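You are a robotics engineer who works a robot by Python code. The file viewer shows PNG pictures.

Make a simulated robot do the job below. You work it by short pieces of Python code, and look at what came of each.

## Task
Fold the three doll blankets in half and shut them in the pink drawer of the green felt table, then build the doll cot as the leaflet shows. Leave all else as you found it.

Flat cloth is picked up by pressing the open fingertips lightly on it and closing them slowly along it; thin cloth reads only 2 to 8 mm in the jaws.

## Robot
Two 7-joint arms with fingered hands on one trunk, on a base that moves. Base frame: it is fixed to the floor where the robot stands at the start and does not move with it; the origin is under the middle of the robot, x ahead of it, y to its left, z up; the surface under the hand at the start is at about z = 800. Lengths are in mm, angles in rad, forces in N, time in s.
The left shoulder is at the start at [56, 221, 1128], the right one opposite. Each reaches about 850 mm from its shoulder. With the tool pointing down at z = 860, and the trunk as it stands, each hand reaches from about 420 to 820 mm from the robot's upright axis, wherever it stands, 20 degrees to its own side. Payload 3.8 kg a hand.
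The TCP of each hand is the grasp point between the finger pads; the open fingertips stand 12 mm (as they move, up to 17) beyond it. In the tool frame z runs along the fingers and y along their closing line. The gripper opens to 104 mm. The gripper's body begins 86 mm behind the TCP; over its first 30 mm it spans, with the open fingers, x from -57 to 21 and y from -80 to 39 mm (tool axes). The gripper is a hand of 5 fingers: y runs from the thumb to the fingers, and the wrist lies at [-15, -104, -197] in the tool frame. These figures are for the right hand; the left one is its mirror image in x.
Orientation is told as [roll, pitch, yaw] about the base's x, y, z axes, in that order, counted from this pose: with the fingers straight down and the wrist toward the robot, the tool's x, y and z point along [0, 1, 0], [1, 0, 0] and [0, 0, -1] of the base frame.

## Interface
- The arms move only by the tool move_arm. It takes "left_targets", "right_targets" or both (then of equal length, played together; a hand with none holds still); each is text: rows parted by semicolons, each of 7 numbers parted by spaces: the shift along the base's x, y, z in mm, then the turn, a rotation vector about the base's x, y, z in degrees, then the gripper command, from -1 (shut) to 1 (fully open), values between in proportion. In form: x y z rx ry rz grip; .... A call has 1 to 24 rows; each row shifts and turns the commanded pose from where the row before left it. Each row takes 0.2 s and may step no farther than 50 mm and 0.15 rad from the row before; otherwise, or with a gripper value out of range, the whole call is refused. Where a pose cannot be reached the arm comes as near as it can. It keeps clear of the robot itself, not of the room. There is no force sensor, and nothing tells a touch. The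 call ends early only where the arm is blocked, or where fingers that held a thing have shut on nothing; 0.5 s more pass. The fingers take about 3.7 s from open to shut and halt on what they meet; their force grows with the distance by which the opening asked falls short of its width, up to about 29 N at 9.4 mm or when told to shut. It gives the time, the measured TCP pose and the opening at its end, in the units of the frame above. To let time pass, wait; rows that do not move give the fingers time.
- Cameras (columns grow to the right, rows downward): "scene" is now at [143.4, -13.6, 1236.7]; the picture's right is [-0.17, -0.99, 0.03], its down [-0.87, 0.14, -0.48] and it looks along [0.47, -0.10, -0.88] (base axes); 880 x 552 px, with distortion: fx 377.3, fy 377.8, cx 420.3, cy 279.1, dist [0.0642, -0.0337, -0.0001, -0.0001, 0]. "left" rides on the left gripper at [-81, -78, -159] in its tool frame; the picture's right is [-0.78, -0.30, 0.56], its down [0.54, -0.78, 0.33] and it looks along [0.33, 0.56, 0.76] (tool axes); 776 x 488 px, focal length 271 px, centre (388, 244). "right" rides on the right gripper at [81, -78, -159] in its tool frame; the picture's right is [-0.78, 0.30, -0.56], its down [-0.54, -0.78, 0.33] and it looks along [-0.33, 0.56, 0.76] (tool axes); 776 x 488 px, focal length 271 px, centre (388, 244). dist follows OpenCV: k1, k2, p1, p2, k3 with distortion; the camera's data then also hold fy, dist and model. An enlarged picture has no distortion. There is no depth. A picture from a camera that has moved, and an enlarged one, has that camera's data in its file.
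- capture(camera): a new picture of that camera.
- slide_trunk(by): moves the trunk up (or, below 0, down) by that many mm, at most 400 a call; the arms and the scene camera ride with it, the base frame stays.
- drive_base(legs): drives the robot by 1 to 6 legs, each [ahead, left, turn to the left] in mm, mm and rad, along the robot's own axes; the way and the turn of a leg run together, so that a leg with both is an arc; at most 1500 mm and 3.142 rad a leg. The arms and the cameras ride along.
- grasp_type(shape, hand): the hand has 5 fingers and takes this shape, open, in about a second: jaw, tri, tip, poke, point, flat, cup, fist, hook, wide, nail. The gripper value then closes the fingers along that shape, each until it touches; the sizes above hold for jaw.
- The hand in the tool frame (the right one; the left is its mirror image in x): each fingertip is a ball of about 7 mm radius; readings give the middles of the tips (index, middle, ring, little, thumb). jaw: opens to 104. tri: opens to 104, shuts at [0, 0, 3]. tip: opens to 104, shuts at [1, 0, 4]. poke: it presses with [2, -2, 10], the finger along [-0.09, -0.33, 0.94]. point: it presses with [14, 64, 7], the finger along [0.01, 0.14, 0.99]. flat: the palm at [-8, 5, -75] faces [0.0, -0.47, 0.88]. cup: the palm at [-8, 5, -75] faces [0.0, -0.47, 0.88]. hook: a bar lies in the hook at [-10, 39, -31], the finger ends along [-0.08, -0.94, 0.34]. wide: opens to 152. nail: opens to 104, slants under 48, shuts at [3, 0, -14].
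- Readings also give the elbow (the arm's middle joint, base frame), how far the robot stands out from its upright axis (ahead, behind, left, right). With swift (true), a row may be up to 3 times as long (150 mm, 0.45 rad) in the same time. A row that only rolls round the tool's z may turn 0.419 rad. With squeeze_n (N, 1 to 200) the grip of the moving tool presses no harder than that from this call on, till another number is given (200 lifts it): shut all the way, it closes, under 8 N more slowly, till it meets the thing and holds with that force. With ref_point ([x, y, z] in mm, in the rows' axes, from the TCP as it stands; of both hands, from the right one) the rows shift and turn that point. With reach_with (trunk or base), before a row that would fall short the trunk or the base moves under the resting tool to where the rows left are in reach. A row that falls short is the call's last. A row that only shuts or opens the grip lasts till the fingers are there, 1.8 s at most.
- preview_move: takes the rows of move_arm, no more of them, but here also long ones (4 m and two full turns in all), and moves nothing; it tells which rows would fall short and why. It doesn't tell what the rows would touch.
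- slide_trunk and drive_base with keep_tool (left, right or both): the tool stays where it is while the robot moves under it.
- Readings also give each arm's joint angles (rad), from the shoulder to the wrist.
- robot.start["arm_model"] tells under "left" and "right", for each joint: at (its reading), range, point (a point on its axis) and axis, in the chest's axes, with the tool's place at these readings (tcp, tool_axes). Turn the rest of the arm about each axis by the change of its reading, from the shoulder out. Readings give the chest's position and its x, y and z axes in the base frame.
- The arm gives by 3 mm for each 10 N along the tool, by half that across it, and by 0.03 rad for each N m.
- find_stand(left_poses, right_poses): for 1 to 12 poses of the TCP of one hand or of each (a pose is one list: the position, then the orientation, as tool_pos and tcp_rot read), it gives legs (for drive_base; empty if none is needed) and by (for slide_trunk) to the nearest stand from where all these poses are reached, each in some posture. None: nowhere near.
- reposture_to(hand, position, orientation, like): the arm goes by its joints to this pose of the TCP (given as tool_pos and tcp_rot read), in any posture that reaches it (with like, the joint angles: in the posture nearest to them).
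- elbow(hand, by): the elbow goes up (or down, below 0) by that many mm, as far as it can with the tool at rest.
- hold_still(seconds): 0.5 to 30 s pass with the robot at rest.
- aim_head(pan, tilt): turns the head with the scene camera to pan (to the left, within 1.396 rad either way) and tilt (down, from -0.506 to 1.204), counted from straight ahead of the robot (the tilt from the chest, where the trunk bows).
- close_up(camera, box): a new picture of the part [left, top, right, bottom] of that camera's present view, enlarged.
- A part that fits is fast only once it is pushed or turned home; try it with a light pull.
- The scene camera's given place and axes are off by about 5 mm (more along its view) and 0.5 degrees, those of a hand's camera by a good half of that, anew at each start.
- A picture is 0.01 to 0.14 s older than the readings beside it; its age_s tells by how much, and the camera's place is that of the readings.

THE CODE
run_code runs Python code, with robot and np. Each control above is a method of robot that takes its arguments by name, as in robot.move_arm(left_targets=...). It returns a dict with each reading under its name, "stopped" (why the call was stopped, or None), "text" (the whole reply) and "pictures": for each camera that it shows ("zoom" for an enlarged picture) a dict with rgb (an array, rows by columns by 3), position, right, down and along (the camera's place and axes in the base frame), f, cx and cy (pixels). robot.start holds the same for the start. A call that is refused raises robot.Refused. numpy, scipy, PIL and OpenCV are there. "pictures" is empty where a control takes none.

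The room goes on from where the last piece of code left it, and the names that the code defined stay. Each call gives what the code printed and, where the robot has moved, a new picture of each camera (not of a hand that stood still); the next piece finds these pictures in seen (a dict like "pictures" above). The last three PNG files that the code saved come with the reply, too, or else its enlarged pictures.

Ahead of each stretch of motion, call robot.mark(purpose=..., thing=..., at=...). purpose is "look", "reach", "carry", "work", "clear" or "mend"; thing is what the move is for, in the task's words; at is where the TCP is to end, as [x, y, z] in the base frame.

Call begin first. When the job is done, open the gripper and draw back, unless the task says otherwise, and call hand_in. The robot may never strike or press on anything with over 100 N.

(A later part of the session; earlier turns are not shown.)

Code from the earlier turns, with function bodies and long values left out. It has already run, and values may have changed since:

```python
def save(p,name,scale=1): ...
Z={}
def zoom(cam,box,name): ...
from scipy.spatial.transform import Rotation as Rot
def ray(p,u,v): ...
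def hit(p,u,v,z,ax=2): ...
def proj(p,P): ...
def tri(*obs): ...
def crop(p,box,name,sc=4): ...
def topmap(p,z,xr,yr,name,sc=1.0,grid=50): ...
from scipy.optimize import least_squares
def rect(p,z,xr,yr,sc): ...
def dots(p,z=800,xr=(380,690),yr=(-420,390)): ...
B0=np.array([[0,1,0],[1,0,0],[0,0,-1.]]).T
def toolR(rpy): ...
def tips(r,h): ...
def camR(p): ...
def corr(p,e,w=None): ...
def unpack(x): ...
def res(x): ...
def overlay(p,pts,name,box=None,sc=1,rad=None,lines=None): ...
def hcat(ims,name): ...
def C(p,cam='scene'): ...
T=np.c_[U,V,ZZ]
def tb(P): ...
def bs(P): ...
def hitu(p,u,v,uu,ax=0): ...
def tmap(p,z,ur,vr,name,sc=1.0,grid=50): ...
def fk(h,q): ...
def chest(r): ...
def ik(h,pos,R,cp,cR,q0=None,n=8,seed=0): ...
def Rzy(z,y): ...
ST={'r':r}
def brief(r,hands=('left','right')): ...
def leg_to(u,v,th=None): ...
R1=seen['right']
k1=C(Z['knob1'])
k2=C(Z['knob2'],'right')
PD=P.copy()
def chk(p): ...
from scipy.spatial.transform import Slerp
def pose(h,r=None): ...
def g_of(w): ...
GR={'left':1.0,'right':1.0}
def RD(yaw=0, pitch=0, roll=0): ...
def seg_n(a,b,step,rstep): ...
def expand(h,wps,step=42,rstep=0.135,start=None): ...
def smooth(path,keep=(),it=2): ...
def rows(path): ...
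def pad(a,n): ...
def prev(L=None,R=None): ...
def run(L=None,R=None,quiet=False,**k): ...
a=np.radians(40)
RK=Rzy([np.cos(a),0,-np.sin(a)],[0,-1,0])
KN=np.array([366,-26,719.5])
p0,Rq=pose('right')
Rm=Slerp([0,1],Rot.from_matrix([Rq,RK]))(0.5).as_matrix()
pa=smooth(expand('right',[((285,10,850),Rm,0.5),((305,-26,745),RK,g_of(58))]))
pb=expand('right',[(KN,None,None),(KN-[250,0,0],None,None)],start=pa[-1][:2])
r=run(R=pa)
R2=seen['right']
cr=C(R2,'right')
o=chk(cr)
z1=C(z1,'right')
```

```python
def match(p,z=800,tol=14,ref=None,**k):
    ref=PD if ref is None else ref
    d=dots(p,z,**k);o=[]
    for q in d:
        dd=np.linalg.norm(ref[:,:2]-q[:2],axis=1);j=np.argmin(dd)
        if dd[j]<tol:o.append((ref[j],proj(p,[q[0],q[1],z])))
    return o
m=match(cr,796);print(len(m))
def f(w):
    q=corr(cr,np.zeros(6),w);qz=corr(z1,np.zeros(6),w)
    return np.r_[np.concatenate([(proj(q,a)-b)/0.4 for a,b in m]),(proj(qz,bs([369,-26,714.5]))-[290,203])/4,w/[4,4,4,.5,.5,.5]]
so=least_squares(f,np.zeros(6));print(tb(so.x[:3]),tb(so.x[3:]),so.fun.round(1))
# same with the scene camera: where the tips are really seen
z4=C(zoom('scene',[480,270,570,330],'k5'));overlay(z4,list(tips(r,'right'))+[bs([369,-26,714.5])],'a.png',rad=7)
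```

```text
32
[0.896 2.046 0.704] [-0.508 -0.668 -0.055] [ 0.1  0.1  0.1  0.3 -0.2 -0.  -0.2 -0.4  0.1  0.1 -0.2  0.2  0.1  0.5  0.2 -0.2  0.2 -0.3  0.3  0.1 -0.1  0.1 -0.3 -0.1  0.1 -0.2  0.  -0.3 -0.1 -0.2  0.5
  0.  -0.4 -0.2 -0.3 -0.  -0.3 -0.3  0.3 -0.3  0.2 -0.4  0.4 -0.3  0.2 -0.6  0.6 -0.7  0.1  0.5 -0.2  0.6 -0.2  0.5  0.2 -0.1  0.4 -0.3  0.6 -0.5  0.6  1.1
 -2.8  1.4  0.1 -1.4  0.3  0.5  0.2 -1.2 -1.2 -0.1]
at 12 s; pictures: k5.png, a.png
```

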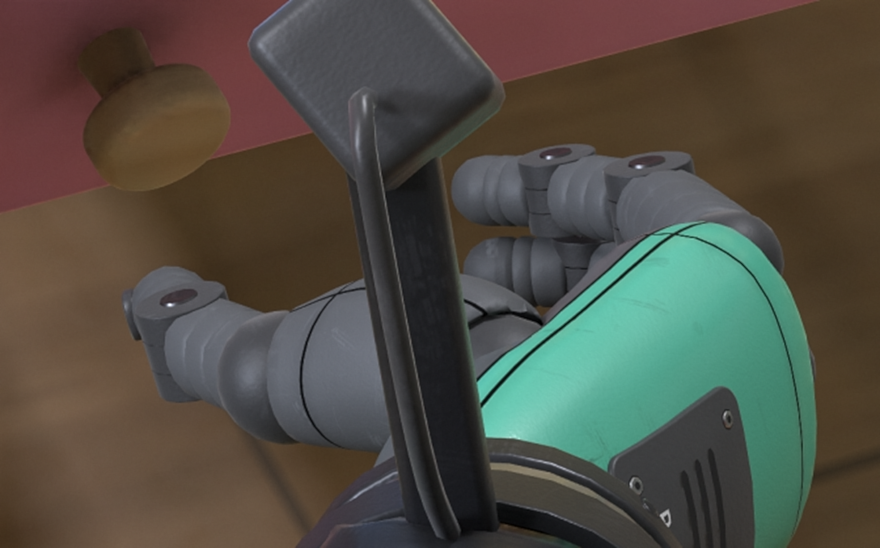

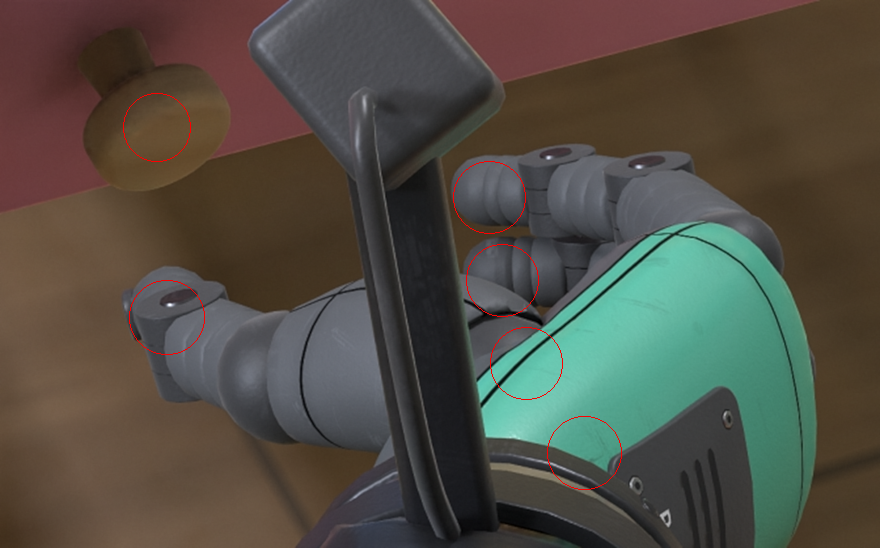

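```python
KN=np.array([368,-26,717.])
pa=expand('right',[(KN-[14,0,-3],None,None,2),(KN,None,g_of(52),1),(None,None,-1,1),(None,None,-1,1)])
r=run(R=pa);print(r['right_fingertips'])
z4=zoom('right',[300,200,480,380],'k6')
```

```text
t 14.7 stopped None base [-102.7, 331.1, -0.112] tb [-138.3  317.9]
right uvz [369.  -25.3 717.5] rot [0.867, 0.0, -1.686] w 15.7 q [0.15, 0.749, -0.56, 1.871, -0.429, -1.353, 2.704] elb [-64. -91. 904.]
  err right [1.  0.7 0.5] [-0.2  0.2 -0.2]
[[5.6, 7.1, 0.9], [-10.8, 16.5, 3.6], [-27.3, 9.9, 0.2], [-42.5, 12.8, -11.4], [4.9, -11.4, 1.1]]
at 15 s; pictures: scene, right, k6.png
```

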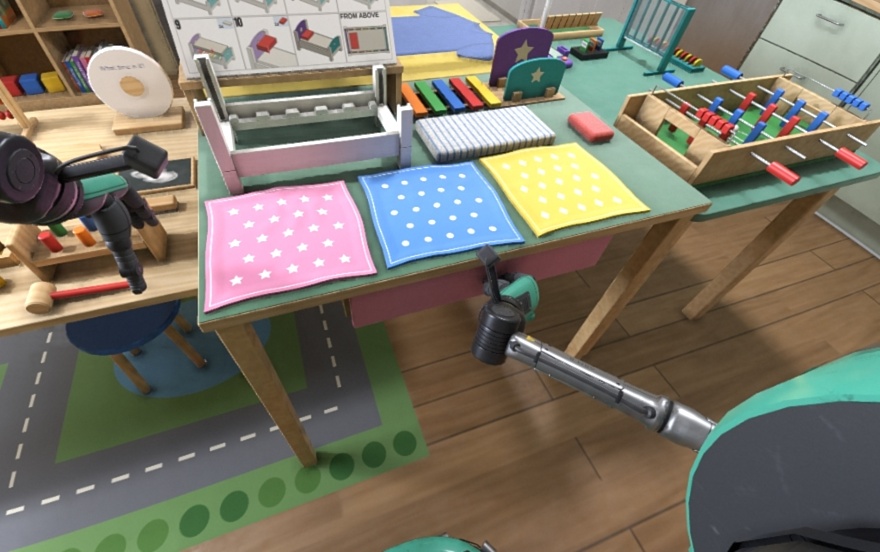

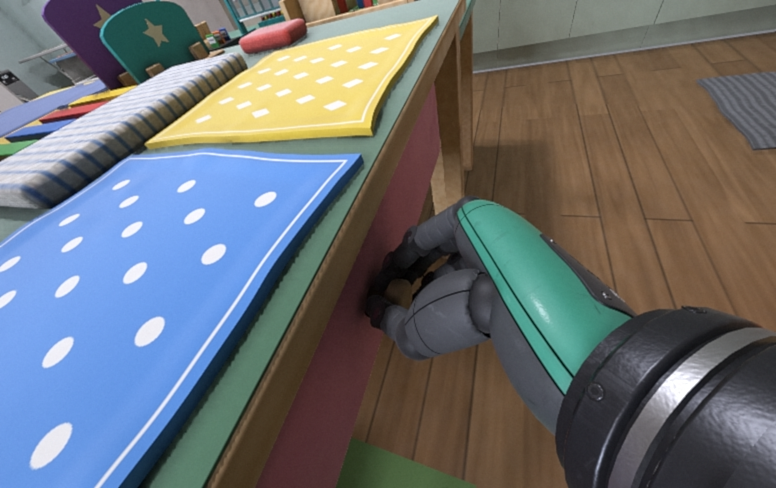

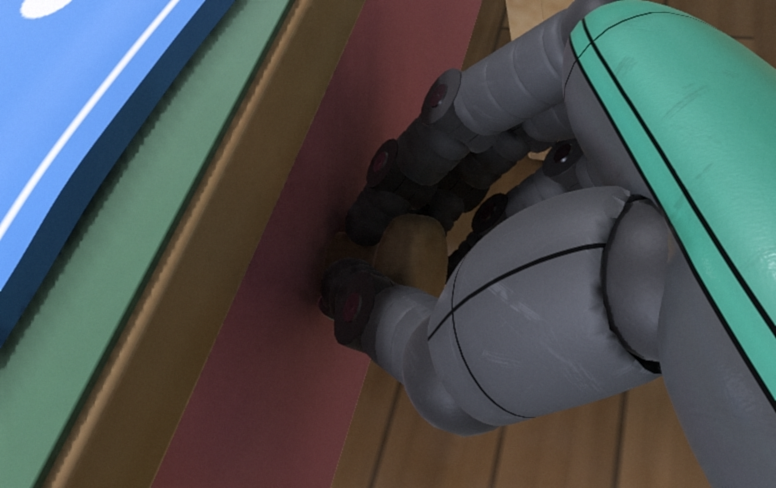

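```python
p,_=pose('right')
robot.mark(purpose="work",thing="pink drawer",at=bs(p-[170,0,0]).tolist())
pa=expand('right',[(p-[10,0,0],None,None,1),(p-[160,0,0],None,None,7),(p-[170,0,0],None,None,1)])
r=run(R=pa)
```

```text
t 17.0 stopped None base [-102.7, 331.1, -0.112] tb [-138.3  317.9]
right uvz [198.6 -27.7 720.3] rot [0.873, -0.005, -1.689] w 10.1 q [-0.641, 0.586, -0.164, 2.267, -0.806, -1.206, 2.719] elb [-242.  -62.  936.]
  err right [-0.4 -2.3  2.8] [-0.3 -0.3 -0.2]
at 17 s; pictures: scene, right
```

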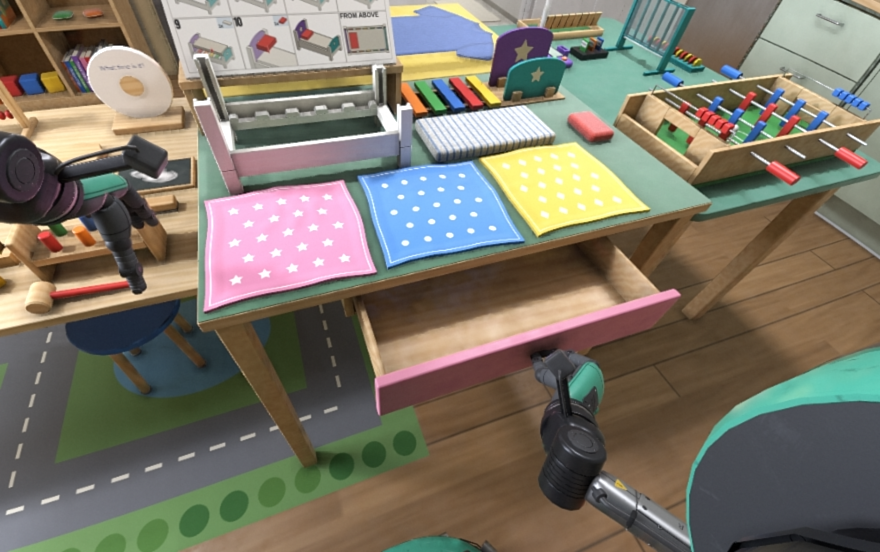

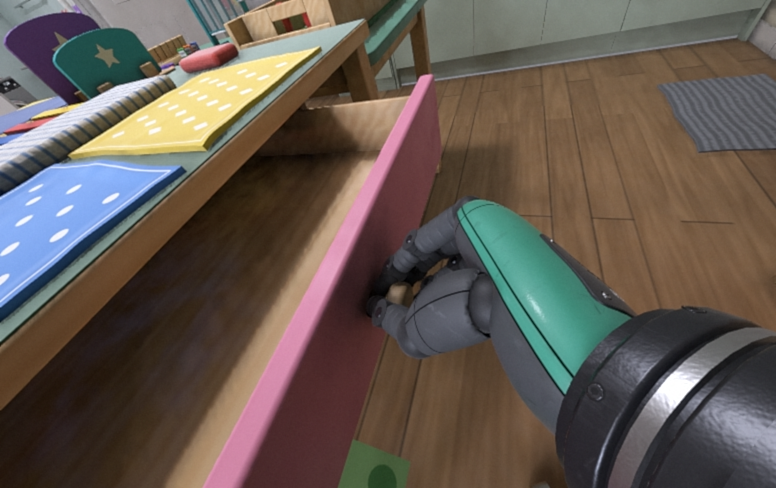

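```python
R3=seen['right'];S6=seen['scene'];cr3=C(R3,'right');c6=C(S6)
za=C(zoom('scene',[560,220,700,340],'za'));zb=C(zoom('scene',[330,280,470,420],'zb'));zc=C(zoom('right',[230,50,460,200],'zc'),'right')
```

```text
at 17 s; pictures: za.png, zb.png, zc.png
```

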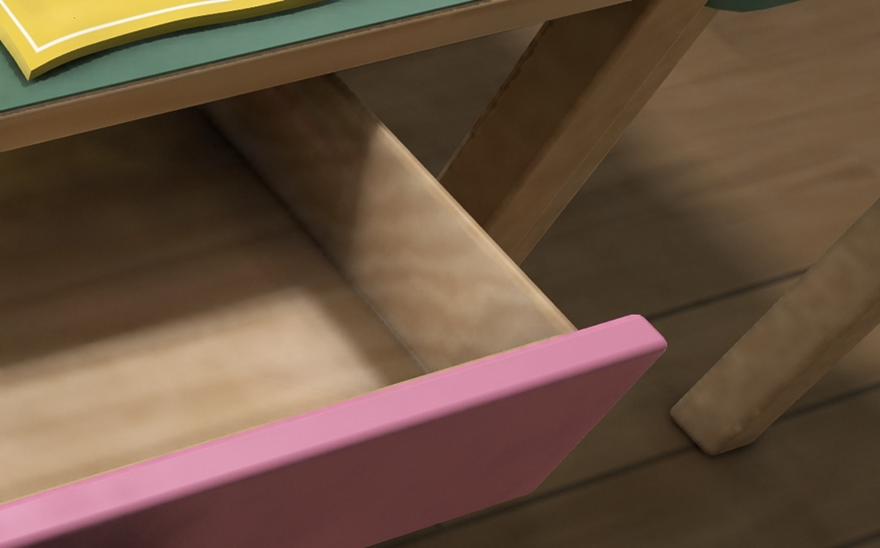

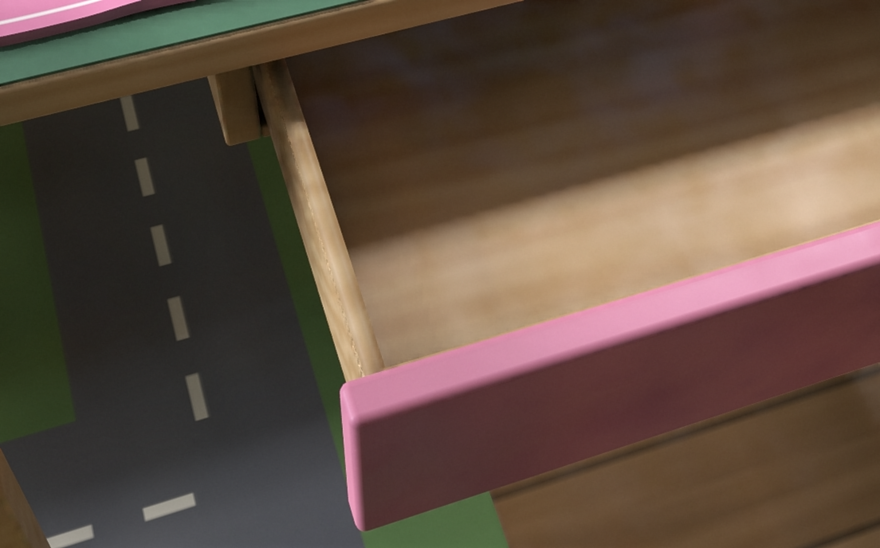

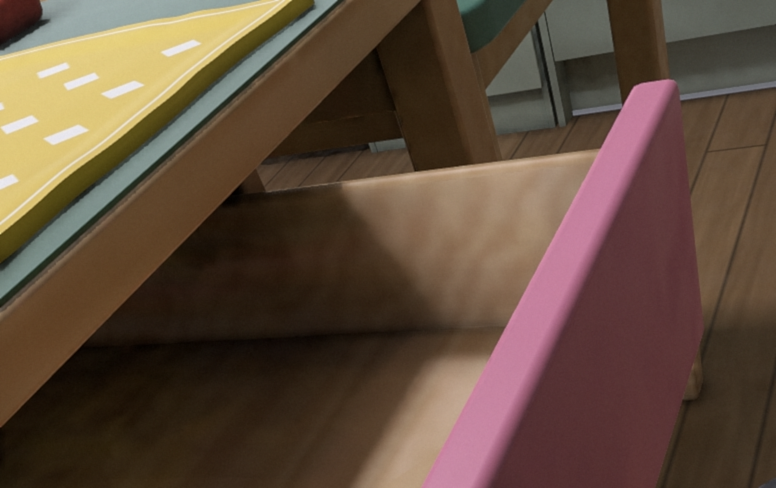

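```python
def line_along(ax,*obs):
    """line parallel to table axis ax seen at the given pixels -> the two other coordinates"""
    o2=[i for i in range(3) if i!=ax];A=[];b=[]
    for p,u,v in obs:
        o,d=ray(p,u,v);o=tb(o)[o2];d=tb(d)[o2];n=np.array([-d[1],d[0]])/np.linalg.norm(d);A.append(n);b.append(n@o)
    A=np.array(A);b=np.array(b);x=np.linalg.lstsq(A,b,rcond=None)[0];return x.round(1),(A@x-b).round(1)
X,e=tri((za,667,346),(zc,677,82));print('front top right corner',tb(X),e)
print('floor/right wall',line_along(0,(za,425,372),(za,205,112),(zc,500,327),(zc,90,347)))
print('right wall top inner',line_along(0,(za,560,334),(za,378,128),(zc,595,155),(zc,345,187)))
for z in(750,760,770):print(z,'left wall',tb(hit(zb,378,368,z)),tb(hit(zb,352,378,z)),'front',tb(hit(zb,358,417,z)),tb(hit(zb,343,387,z)))
print('table underside',line_along(1,(za,100,128),(zc,200,232),(C(Z['k4'],'right'),600,290)))
print('felt edge',line_along(1,(za,100,90),(zc,100,218),(C(Z['k4'],'right'),520,195),(C(Z['knob2'],'right'),400,168),(C(Z['knob1']),400,108)))
print('deepest floor seen',[tb(hit(cr3,u,v,682)).round() for u,v in[(10,403),(130,280),(230,180)]])
```

```text
front top right corner [ 214.825 -298.216  759.099] [2.915 2.915]
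floor/right wall (array([-293.1,  662.4]), array([-0.3,  0.4,  1.5, -1.5]))
right wall top inner (array([-284.1,  741.1]), array([-1.4,  1.4,  1. , -1.1]))
750 left wall [241.377 225.587 750.   ] [240.571 235.7   750.   ] front [225.395 237.765 750.   ] [238.209 239.756 750.   ]
760 left wall [236.67  226.808 760.   ] [235.88  236.723 760.   ] front [221.001 238.748 760.   ] [233.564 240.699 760.   ]
770 left wall [231.963 228.029 770.   ] [231.188 237.746 770.   ] front [216.607 239.73  770.   ] [228.919 241.643 770.   ]
table underside (array([385. , 754.5]), array([-1.7, -0.4,  2.1]))
felt edge (array([378.4, 787.8]), array([-1.4,  2.6,  0.4,  2.9, -3.8]))
deepest floor seen [array([541., 128., 682.]), array([538.,  -9., 682.]), array([ 530., -198.,  682.])]
at 17 s; pictures: none, as the robot has not moved
```

```python
def fixw(p,z=797,tol=14,**k):
    m=match(p,z,tol,**k);w=np.zeros(6)
    f=lambda w:np.r_[np.concatenate([(proj(corr(p,np.zeros(6),w),a)-b)/0.4 for a,b in m]),w/[4,4,4,.5,.5,.5]]
    so=least_squares(f,w,loss='soft_l1');print(len(m),'w',tb(so.x[:3]).round(1),tb(so.x[3:]).round(2),'rms',np.sqrt(np.mean(so.fun**2)).round(2));return so.x
def W(p,w): return corr(p,np.zeros(6),w)
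w3=fixw(cr3,795);w6=fixw(c6,800);w2=fixw(cr,796);w1=fixw(C(R1,'right'),800)
za_,zb_,zc_=W(za,w6),W(zb,w6),W(zc,w3);k4=W(C(Z['k4'],'right'),w2);k2_=W(k2,w1);k1_=W(k1,w6)
X,e=tri((za_,667,346),(zc_,677,82));print('front top right corner',tb(X),e)
print('floor/right wall',line_along(0,(za_,425,372),(za_,205,112),(zc_,500,327),(zc_,90,347)))
print('right wall top inner',line_along(0,(za_,560,334),(za_,378,128),(zc_,595,155),(zc_,345,187)))
print('table underside',line_along(1,(za_,100,128),(zc_,200,232),(k4,600,290)))
print('felt edge',line_along(1,(za_,100,90),(zc_,100,218),(k4,520,195),(k2_,400,168),(k1_,400,108)))
X,e=tri((k4,420,235),(k1_,681,9));print('blue corner top',tb(X),e)
print('blue corner bottom',hitu(k4,440,265,tb(X)[0]),hitu(k1_,674,31,tb(X)[0]))
print('wood top edge',line_along(1,(k4,520,222),(k2_,400,178),(k1_,400,113)))
```

```text
13 w [1.4 4.1 4.6] [-0.28 -0.24 -0.01] rms 5.82
69 w [-2.6  1.7  1.1] [-0.04 -0.03  0.03] rms 0.41
32 w [0.9 2.2 0.6] [-0.52 -0.68 -0.08] rms 0.54
42 w [-0.8  1.9  0.8] [-0.05  0.01 -0.03] rms 0.22
front top right corner [ 213.018 -290.138  766.788] [0.234 0.234]
floor/right wall (array([-278.9,  677.2]), array([-0.3,  0.4,  1. , -1. ]))
right wall top inner (array([-273.2,  751.2]), array([-1.3,  1.4,  0.8, -0.8]))
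table underside (array([376.2, 767.4]), array([-0.1, -0. ,  0.1]))
felt edge (array([373.9, 795.5]), array([ 0.6,  1.2, -0.8,  0.9, -1.6]))
blue corner top [381.04  -73.755 802.02 ] [0.328 0.328]
blue corner bottom [381.04  -73.538 795.814] [381.04  -74.579 794.188]
wood top edge (array([371.9, 796.6]), array([ 1. ,  0.4, -1.4]))
at 17 s; pictures: none, as the robot has not moved
```

```python
p,_=pose('right')
_=prev(R=expand('right',[(p-[100,0,0],None,None),(p-[120,0,-25],None,0),(p-[100,0,-110],None,0)]))
robot.mark(purpose="work",thing="pink drawer",at=bs(p-[100,0,0]).tolist())
r=run(R=expand('right',[(p-[60,0,0],None,None,5)]))
p2,_=pose('right')
if not r['stopped'] and abs(p2[0]-(p[0]-60))<2.5 and r['right_gripper_width']<14:
    r=run(R=expand('right',[(p-[100,0,0],None,None,5)]))
```

```text
right hand would fall short: row 5, 6, 7 (row 5: joint 1, 7 at its end (1 is at the shoulder); short by 30.0 mm and 0.0 rad; the last pose is in reach with the trunk moved by 100.0 mm; with reach_with the robot looks for a place from which the rows are in reach)
right fingertips at the last pose, as now bent (base frame): [[99.0, -42.0, 831.0], [88.0, -51.0, 814.0], [77.0, -40.0, 807.0], [57.0, -41.0, 802.0], [99.0, -26.0, 830.0]]
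t 18.5 stopped None base [-102.7, 331.1, -0.112] tb [-138.3  317.9]
right uvz [139.2 -27.9 720.9] rot [0.871, -0.007, -1.693] w 11.2 q [-0.881, 0.511, -0.106, 2.33, -0.965, -1.115, 2.817] elb [-292.  -44.  975.]
  err right [ 0.6 -0.2  0.6] [-0.1  0.1 -0.2]
t 19.9 stopped None base [-102.7, 331.1, -0.112] tb [-138.3  317.9]
right uvz [ 99.1 -27.4 721.3] rot [0.872, -0.009, -1.693] w 10.8 q [-1.033, 0.511, -0.098, 2.354, -1.08, -1.091, 2.944] elb [-313.  -44. 1007.]
  err right [0.5 0.2 1. ] [-0.1 -0.1  0. ]
at 20 s; pictures: scene, right
```

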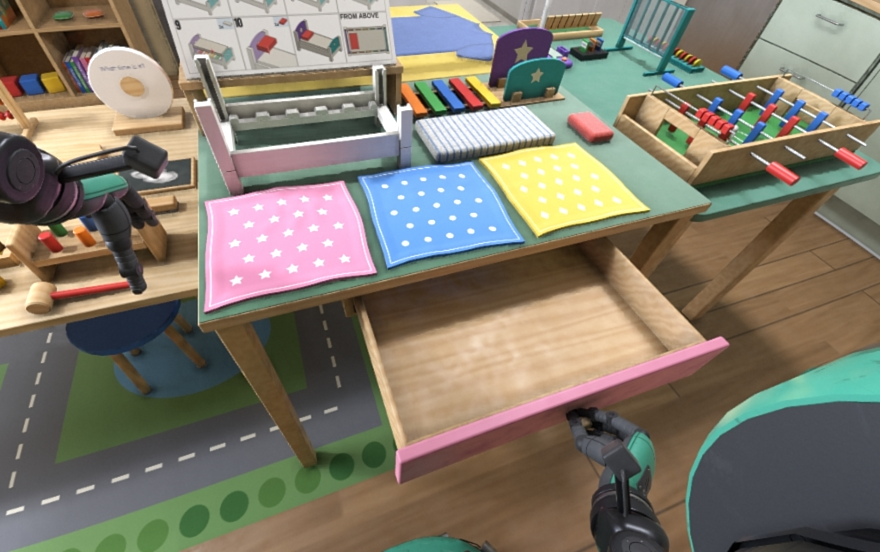

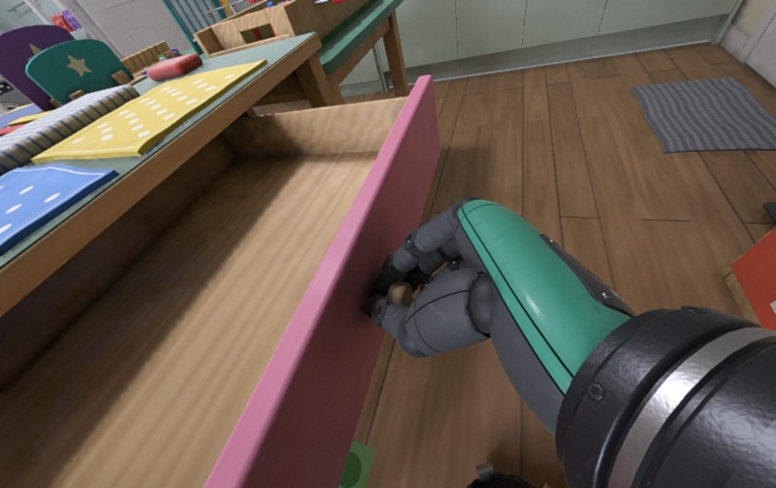

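```python
R4=seen['right'];S7=seen['scene'];cr4=C(R4,'right');c7=C(S7)
print('red box',[tb(hit(cr4,732,267,z)).round() for z in (100,200,300,400)],tb(hit(cr4,724,277,0)).round(),tb(hit(cr4,748,318,0)).round())
print('back wall foot',tb(hit(cr4,240,160,678)),tb(hit(cr4,5,385,678)))
print('front',tb(hit(c7,400,462,766)),tb(hit(c7,727,346,766)),tb(hit(c7,398,451,766)))
Pt=tb(PD)
for nm,(a,b) in {'pink':(190,450),'blue':(-90,180),'yellow':(-360,-100)}.items():
    q=Pt[(Pt[:,1]>a)&(Pt[:,1]<b)];q=q[abs(q[:,0]-518)<15];print(nm,q[np.argsort(q[:,1])].round(1).tolist())
def RKn(a,yaw=0):
    a=np.radians(a);return Rot.from_euler('z',yaw,degrees=True).as_matrix()@Rzy([np.cos(a),0,-np.sin(a)],[0,-1,0])
RR=RD(7,0,4);RL=RD(-7,0,-4)
p,_=pose('right');GRs=dict(GR)
pr0=expand('right',[(None,None,g_of(52),1)])
GR['right']=g_of(52)
pr=expand('right',[((92,-27,735),RKn(46),None,1),((92,-27,790),RKn(68,5),None),((190,20,860),RKn(84,38),None),((400,170,880),RD(0,0,3),g_of(56)),((518,218,850),RR,None)])
pr=smooth(pr,keep=(1,2,3,4),it=1)
GR.update(GRs)
n=len(pr)-1;print(n)
pl=expand('left',[((518,418,850),RL,g_of(56),n)])
_=prev(L=pl,R=pr)
z=zoom('right',[680,190,776,350],'redbox')
```

```text
red box [array([-575., -568.,  100.]), array([-498., -490.,  200.]), array([-421., -411.,  300.]), array([-344., -332.,  400.])] [-622. -607.    0.] [-630. -478.   -0.]
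back wall foot [ 463.076 -262.359  678.   ] [483.321 119.989 678.   ]
front [119.033 241.607 766.   ] [ 116.169 -286.214  766.   ] [131.564 240.16  766.   ]
pink [[516.0, 230.6, 799.6], [521.4, 273.2, 799.7], [521.4, 315.8, 799.7], [519.0, 358.3, 799.6], [518.9, 400.7, 799.7]]
blue [[511.9, -44.9, 799.9], [519.2, -2.6, 799.9], [521.0, 40.0, 799.7], [520.4, 82.6, 799.8], [522.3, 125.1, 799.8]]
yellow [[515.5, -320.4, 799.7], [521.3, -278.1, 799.8], [520.8, -235.3, 799.8], [518.4, -192.8, 799.8], [518.5, -150.3, 800.1]]
20
right hand would fall short: row 2, 3, 4, 5, 6, 7, 8, 9 (row 2: joint 4 at its end (1 is at the shoulder); short by 10.0 mm and 0.07 rad; another posture of the arm reaches the last pose; with reach_with the robot looks for a place from which the rows are in reach)
left fingertips at the last pose, as now bent (base frame): [[616.0, 339.0, 847.0], [620.0, 355.0, 845.0], [625.0, 372.0, 848.0], [626.0, 388.0, 866.0], [503.0, 372.0, 848.0]]
right fingertips at the last pose, as now bent (base frame): [[542.0, 168.0, 844.0], [552.0, 147.0, 841.0], [543.0, 135.0, 845.0], [547.0, 118.0, 855.0], [526.0, 166.0, 845.0]]
at 20 s; pictures: scene, redbox.png
```

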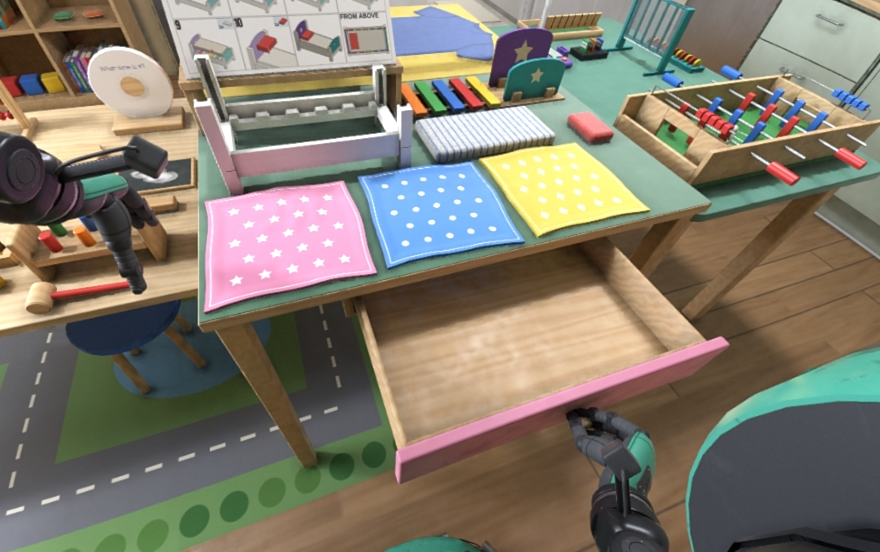

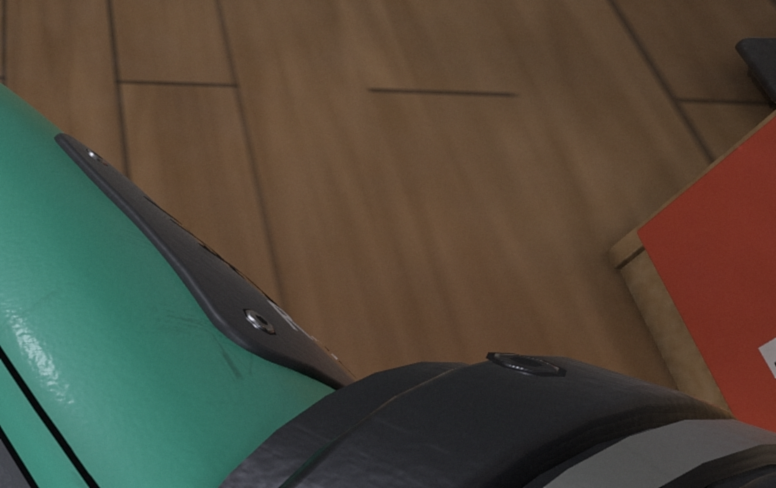

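```python
robot.mark(purpose="clear",thing="pink drawer knob",at=bs([92,-27,815]).tolist())
r=run(R=expand('right',[(None,None,g_of(56),1),((92,-27,728),RKn(43),None,1)]))
print(r['right_fingertips'])
r=robot.slide_trunk(by=85);brief(r);print(r['chest position'],r['chest axes'])
```

```text
t 21.8 stopped None base [-102.7, 331.1, -0.112] tb [-138.3  317.9]
right uvz [ 91.2 -25.5 723.6] rot [0.82, 0.006, -1.667] w 56.0 q [-1.087, 0.55, -0.073, 2.403, -1.019, -1.094, 2.901] elb [-313.  -55. 1021.]
  err right [-0.8  1.5 -4.4] [0.3 0.  0.8]
[[6.5, 34.3, 4.6], [-11.2, 35.4, 3.8], [-27.8, 35.5, 0.3], [-42.0, 38.5, -11.7], [-0.4, -35.5, 2.1]]
t 23.4 stopped None base [-102.7, 331.1, -0.112] tb [-138.3  317.9]
left uvz [432.4 481.7 975.1] rot [0.005, 0.012, -0.108] w 103.6 q [0.654, 0.234, -0.297, 1.749, 0.202, -1.63, 0.326] elb [ 72. 596. 996.]
right uvz [ 90.6 -25.2 807.6] rot [0.818, 0.014, -1.667] w 56.0 q [-1.065, 0.553, -0.089, 2.368, -0.939, -1.107, 2.831] elb [-325.  -55. 1088.]
[-113.9, 331.1, 1222.2] [[0.9912, -0.1117, -0.0716], [0.112, 0.9937, 0.0001], [0.0711, -0.0081, 0.9974]]
at 23 s; pictures: scene, right, left
```

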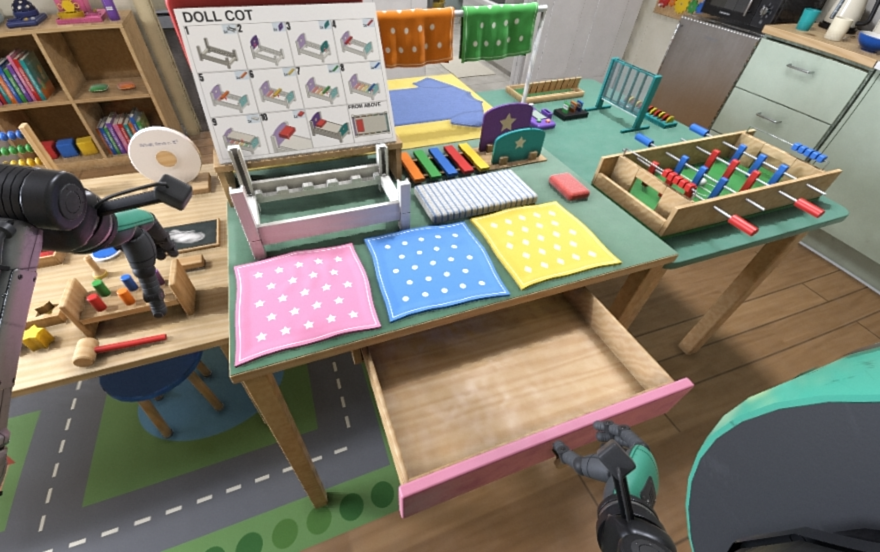

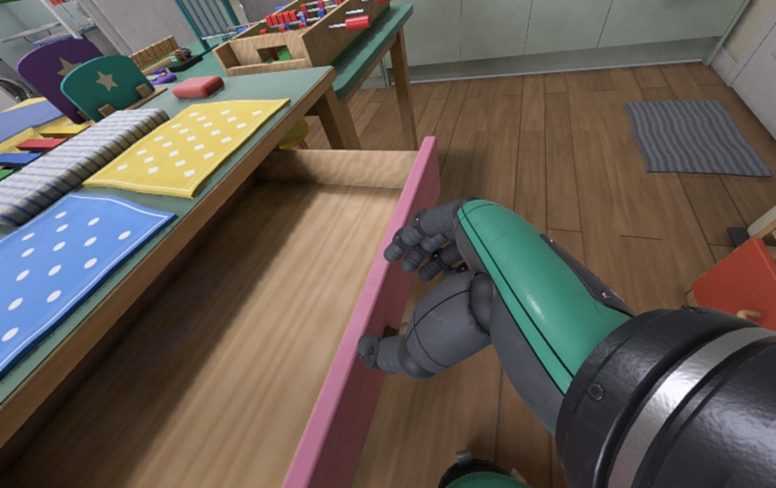

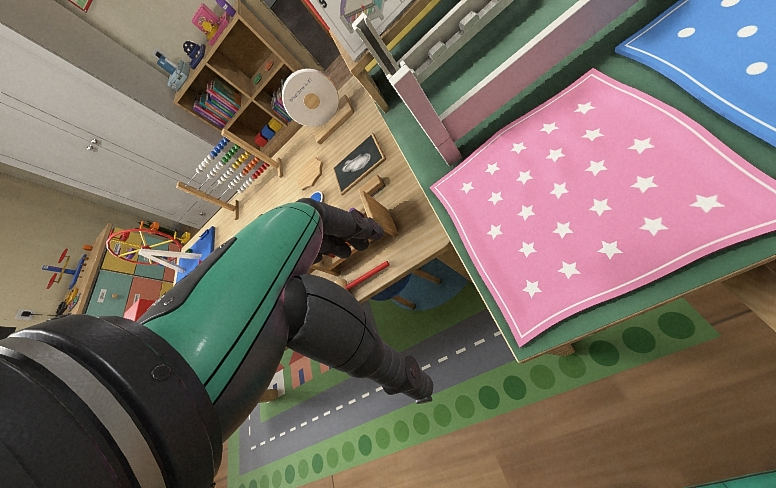

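```python
S8=seen['scene']
pr=expand('right',[((170,-25,830),RKn(50,6),None),((330,60,865),RKn(72,48),None),((470,190,875),RD(-4,0,3),g_of(56)),((518,216,845),RR,None)])
pr=smooth(pr,it=2);n=len(pr)-1
pl=expand('left',[((518,416,845),RL,g_of(56),n)])
q=prev(L=pl,R=pr)
if 'every row is in reach' in q['text']:
    robot.mark(purpose="reach",thing="pink blanket",at=bs([518,216,809]).tolist())
    r=run(L=pl,R=pr)
    r=robot.aim_head(pan=-0.05,tilt=0.72);brief(r,())
```

```text
every row is in reach
left fingertips at the last pose, as now bent (base frame): [[616.0, 339.0, 844.0], [621.0, 355.0, 842.0], [626.0, 371.0, 845.0], [626.0, 388.0, 862.0], [503.0, 371.0, 844.0]]
right fingertips at the last pose, as now bent (base frame): [[573.0, 165.0, 843.0], [573.0, 148.0, 842.0], [574.0, 131.0, 845.0], [577.0, 116.0, 856.0], [502.0, 158.0, 843.0]]
t 27.3 stopped None base [-102.7, 331.1, -0.112] tb [-138.3  317.9]
left uvz [518.5 415.6 846.2] rot [-0.065, -0.007, -0.227] w 56.3 q [0.827, 0.169, -0.555, 1.093, 0.351, -1.059, 0.332] elb [ 108.  571. 1025.]
right uvz [517.5 215.7 846.4] rot [0.07, -0.005, 0.016] w 56.0 q [0.922, 0.279, -0.794, 1.087, 0.525, -1.002, 0.449] elb [ 118.   35. 1045.]
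  err left [ 0.5 -0.4  1.2] [ 0.2 -0.4  0.3]
  err right [-0.5 -0.3  1.4] [ 0.  -0.3  0.2]
t 28.5 stopped None base [-102.7, 331.1, -0.112] tb [-138.3  317.9]
at 29 s; pictures: scene, right, left
```

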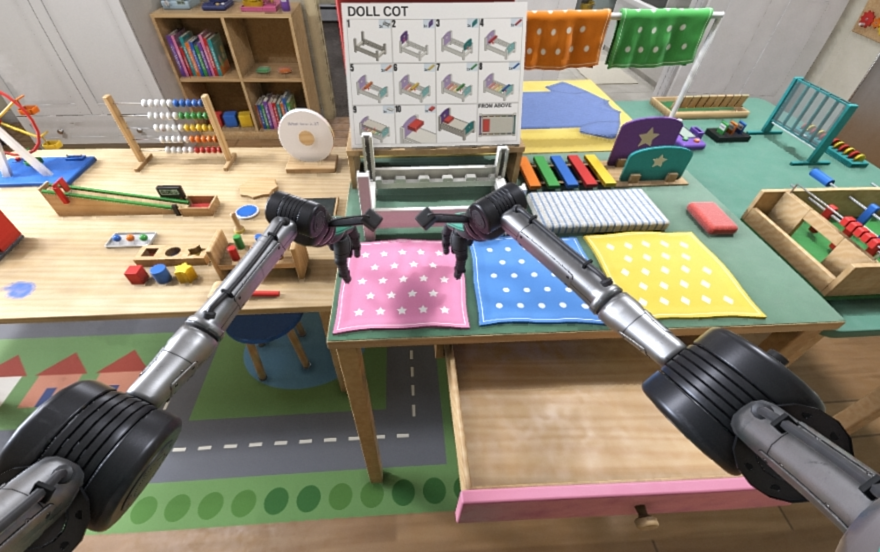

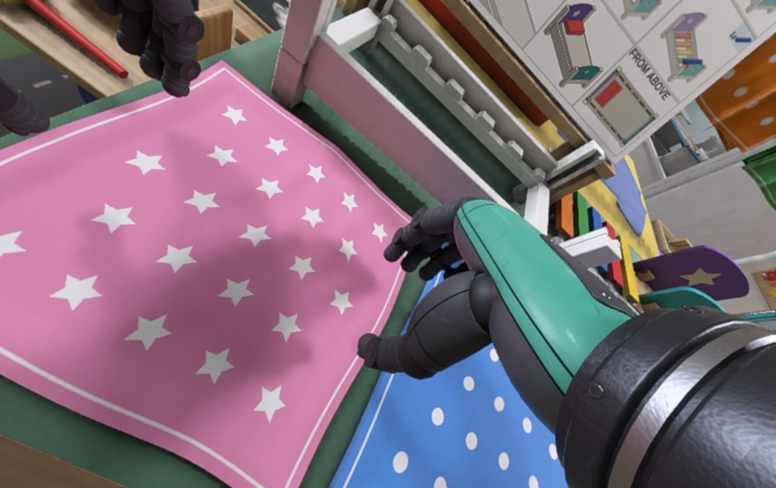

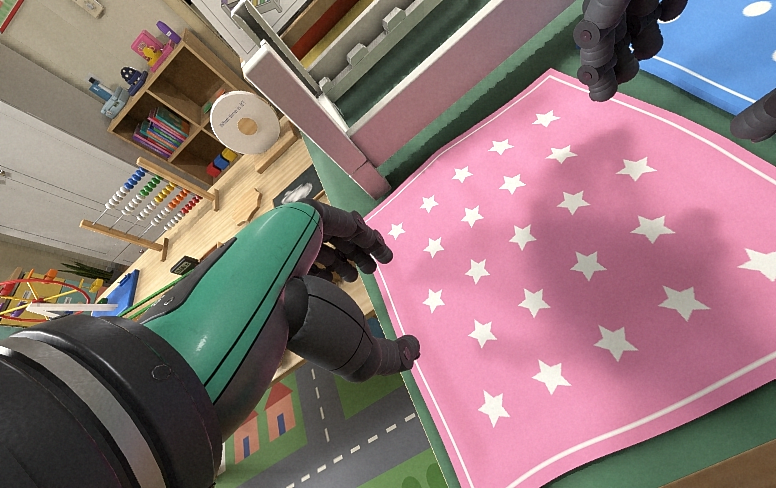

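```python
LOG=[]
def log(name): LOG.append((name,dict(ST['r']),{k:seen[k] for k in seen if k in('scene','left','right')}))
log('pink hover')
def true_off(h,z=800,**k):
    p=C(seen[h],h);w=fixw(p,z,**k)
    tp=np.array(ST['r'][h+'_tool_pos']);d=w[:3]+np.cross(np.radians(w[3:]),tp-p['position'])
    print(h,'tcp true-told',tb(d).round(1));return tb(d)
for h in('left','right'):
    d=true_off(h);print(tb(tips(ST['r'],h)).round(1))
w=fixw(C(seen['scene']),800)
z=C(zoom('scene',[315,215,490,300],'za'));overlay(W(z,w),list(tips(ST['r'],'left'))+list(tips(ST['r'],'right')),'za.png',rad=7)
tmap(W(C(seen['scene']),w),800,(350,700),(150,480),'m0.png',2.5,25)
```

```text
24 w [1.8 1.7 1.5] [-0.13  0.24  0.11] rms 2.74
left tcp true-told [1.  1.5 1. ]
[[551.6 405.4 841.7]
 [554.8 422.4 840.6]
 [556.1 438.8 843.5]
 [561.  454.7 854.4]
 [482.4 420.5 842.9]]
30 w [2.3 1.  0.8] [ 0.05 -0.05 -0.11] rms 0.73
right tcp true-told [2.4 1.  0.9]
[[551.3 226.1 842.1]
 [554.1 209.1 841.4]
 [556.3 192.5 843.7]
 [561.1 177.9 854.6]
 [482.4 211.  843.5]]
62 w [-1.1  1.5  0.8] [-0.01 -0.02  0.01] rms 0.43
at 29 s; pictures: za.png, m0.png
```

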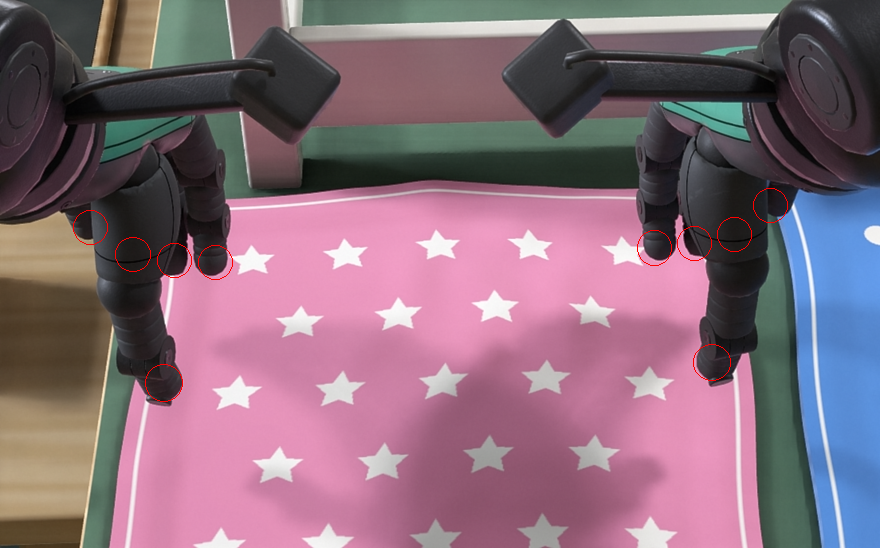

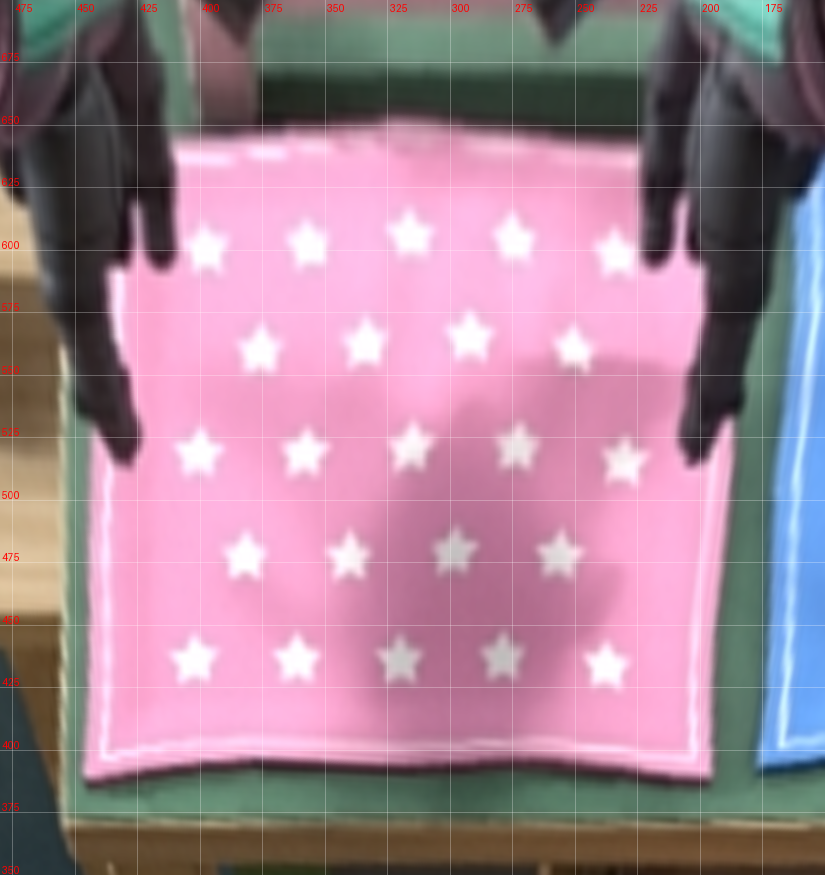

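```python
pl=expand('left',[((517,408,818),RL,None,1),((517,408,806),RL,None,2)])
pr=expand('right',[((513.5,222,818),RR,None,1),((513.5,222,806),RR,None,2)])
r=run(L=pl,R=pr)
for h in('left','right'): print(r[h+'_fingertips'],tb(tips(r,h))[:,2].round(1))
zoom('left',[310,190,490,400],'za');zoom('right',[286,190,466,400],'zb')
```

```text
t 29.6 stopped None base [-102.7, 331.1, -0.112] tb [-138.3  317.9]
left uvz [517.9 408.3 810.3] rot [-0.065, -0.009, -0.237] w 56.3 q [0.819, 0.131, -0.569, 0.983, 0.337, -0.953, 0.316] elb [ 107.  560. 1022.]
right uvz [514.  221.9 809.7] rot [0.072, -0.003, 0.014] w 56.3 q [0.894, 0.239, -0.806, 0.998, 0.497, -0.915, 0.447] elb [ 115.   47. 1037.]
  err left [0.9 0.3 4.3] [ 0.2 -0.5 -0.3]
  err right [ 0.5 -0.1  3.7] [ 0.1 -0.2  0.1]
[[-6.5, 34.5, 4.6], [10.8, 35.7, 4.4], [27.0, 35.1, 0.3], [42.5, 38.1, -11.8], [0.2, -36.0, 2.6]] [806.4 805.5 808.6 819.7 807.4]
[[6.0, 34.7, 4.3], [-11.5, 36.5, 2.8], [-27.8, 35.5, 0.3], [-42.0, 38.5, -11.7], [-0.4, -35.5, 2.1]] [805.9 806.2 807.5 818.5 807.5]
at 30 s; pictures: scene, right, left, za.png, zb.png
```

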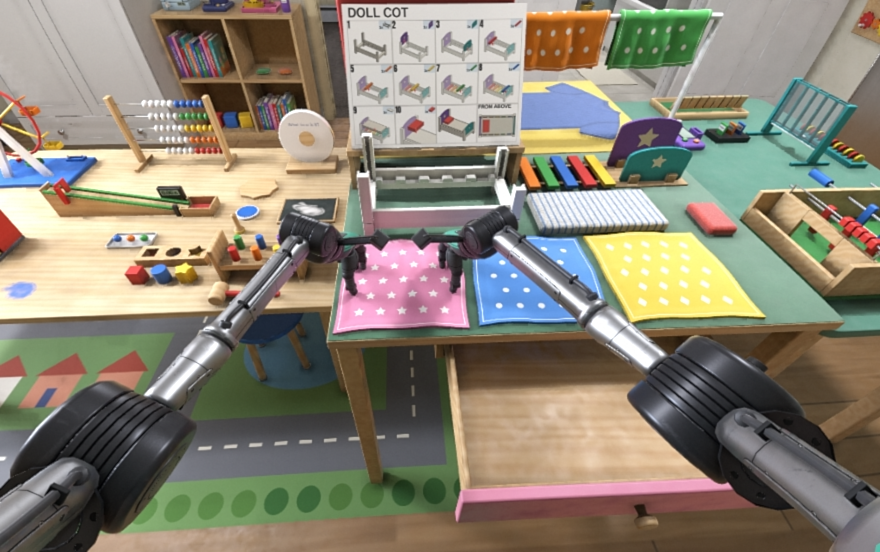

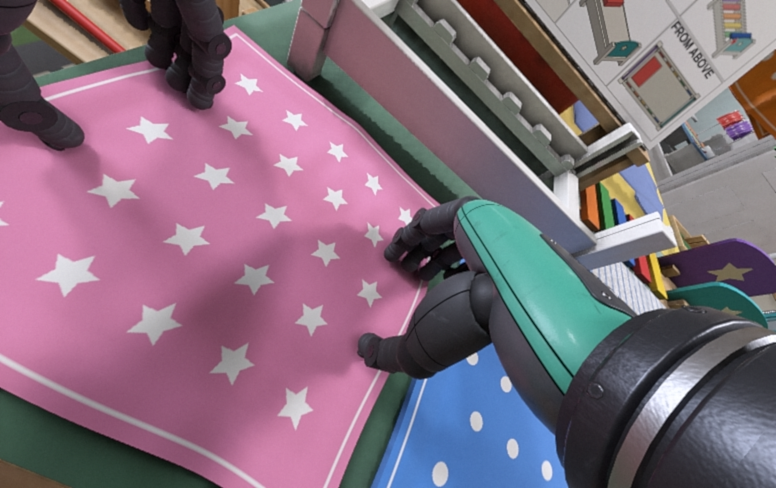

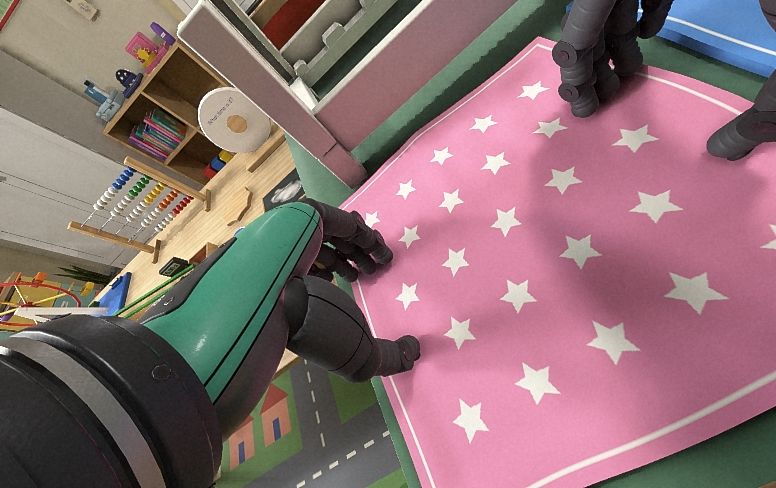

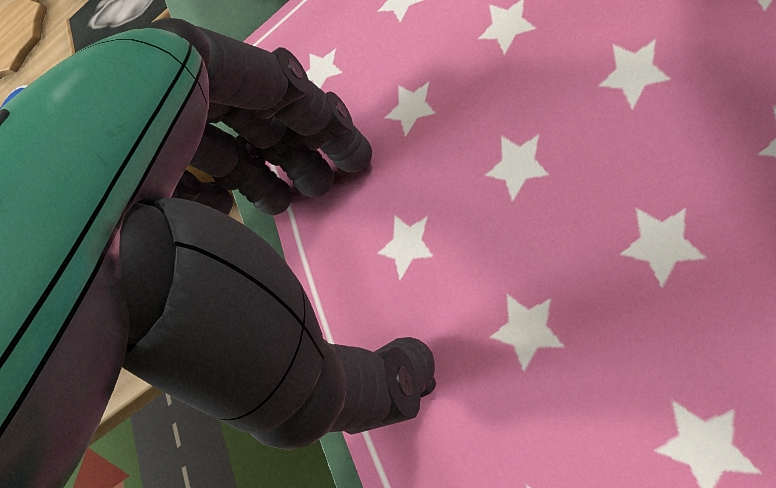

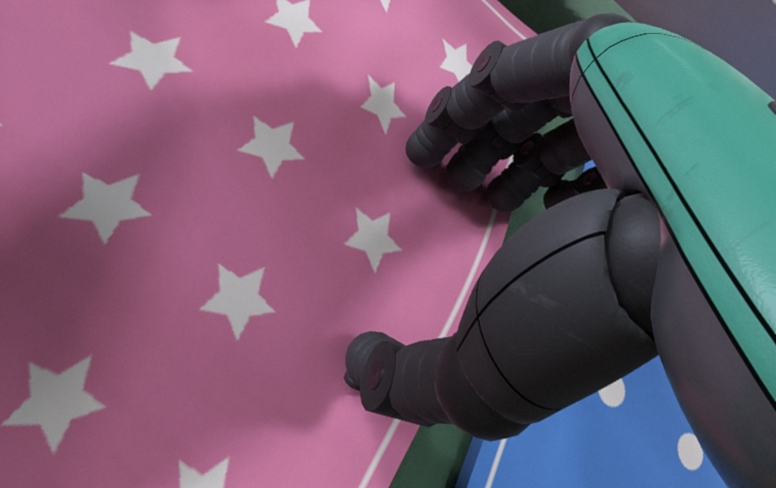

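```python
robot.mark(purpose="work",thing="pink blanket",at=r['right_tool_pos'])
def close_rows(h,ws): return expand(h,[(None,None,g_of(w),1) for w in ws])
ws=[48,40,32,24,16,0,0]
r=run(L=close_rows('left',ws),R=close_rows('right',ws))
for h in('left','right'): print(r[h+'_fingertips'],tb(tips(r,h))[:,2].round(1))
zoom('scene',[315,215,490,345],'zc');zoom('left',[310,190,490,400],'za');zoom('right',[286,190,466,400],'zb')
```

```text
t 31.7 stopped None base [-102.7, 331.1, -0.112] tb [-138.3  317.9]
left uvz [518.3 407.8 808.8] rot [-0.063, -0.01, -0.239] w 6.3 q [0.817, 0.131, -0.569, 0.981, 0.335, -0.951, 0.314] elb [ 107.  560. 1021.]
right uvz [515.4 223.3 809.8] rot [0.073, -0.005, 0.016] w 8.0 q [0.895, 0.237, -0.806, 0.997, 0.497, -0.911, 0.445] elb [ 116.   47. 1037.]
  err left [ 0.5 -0.5 -1.5] [ 0.1 -0.1 -0.1]
  err right [1.4 1.4 0.1] [ 0.1 -0.1  0.1]
[[-5.1, 10.3, 3.8], [11.2, 5.7, 1.5], [26.7, 6.8, -0.4], [42.7, 9.7, -11.9], [0.3, 5.2, -4.5]] [805.4 806.7 807.6 818.1 813.3]
[[7.6, 10.0, 2.9], [-10.1, 10.7, 2.8], [-26.2, 7.5, 0.2], [-43.1, 10.0, -11.9], [1.2, 6.5, -3.8]] [807.5 806.3 807.7 818.6 813.7]
at 32 s; pictures: scene, right, left, zc.png, za.png, zb.png
```

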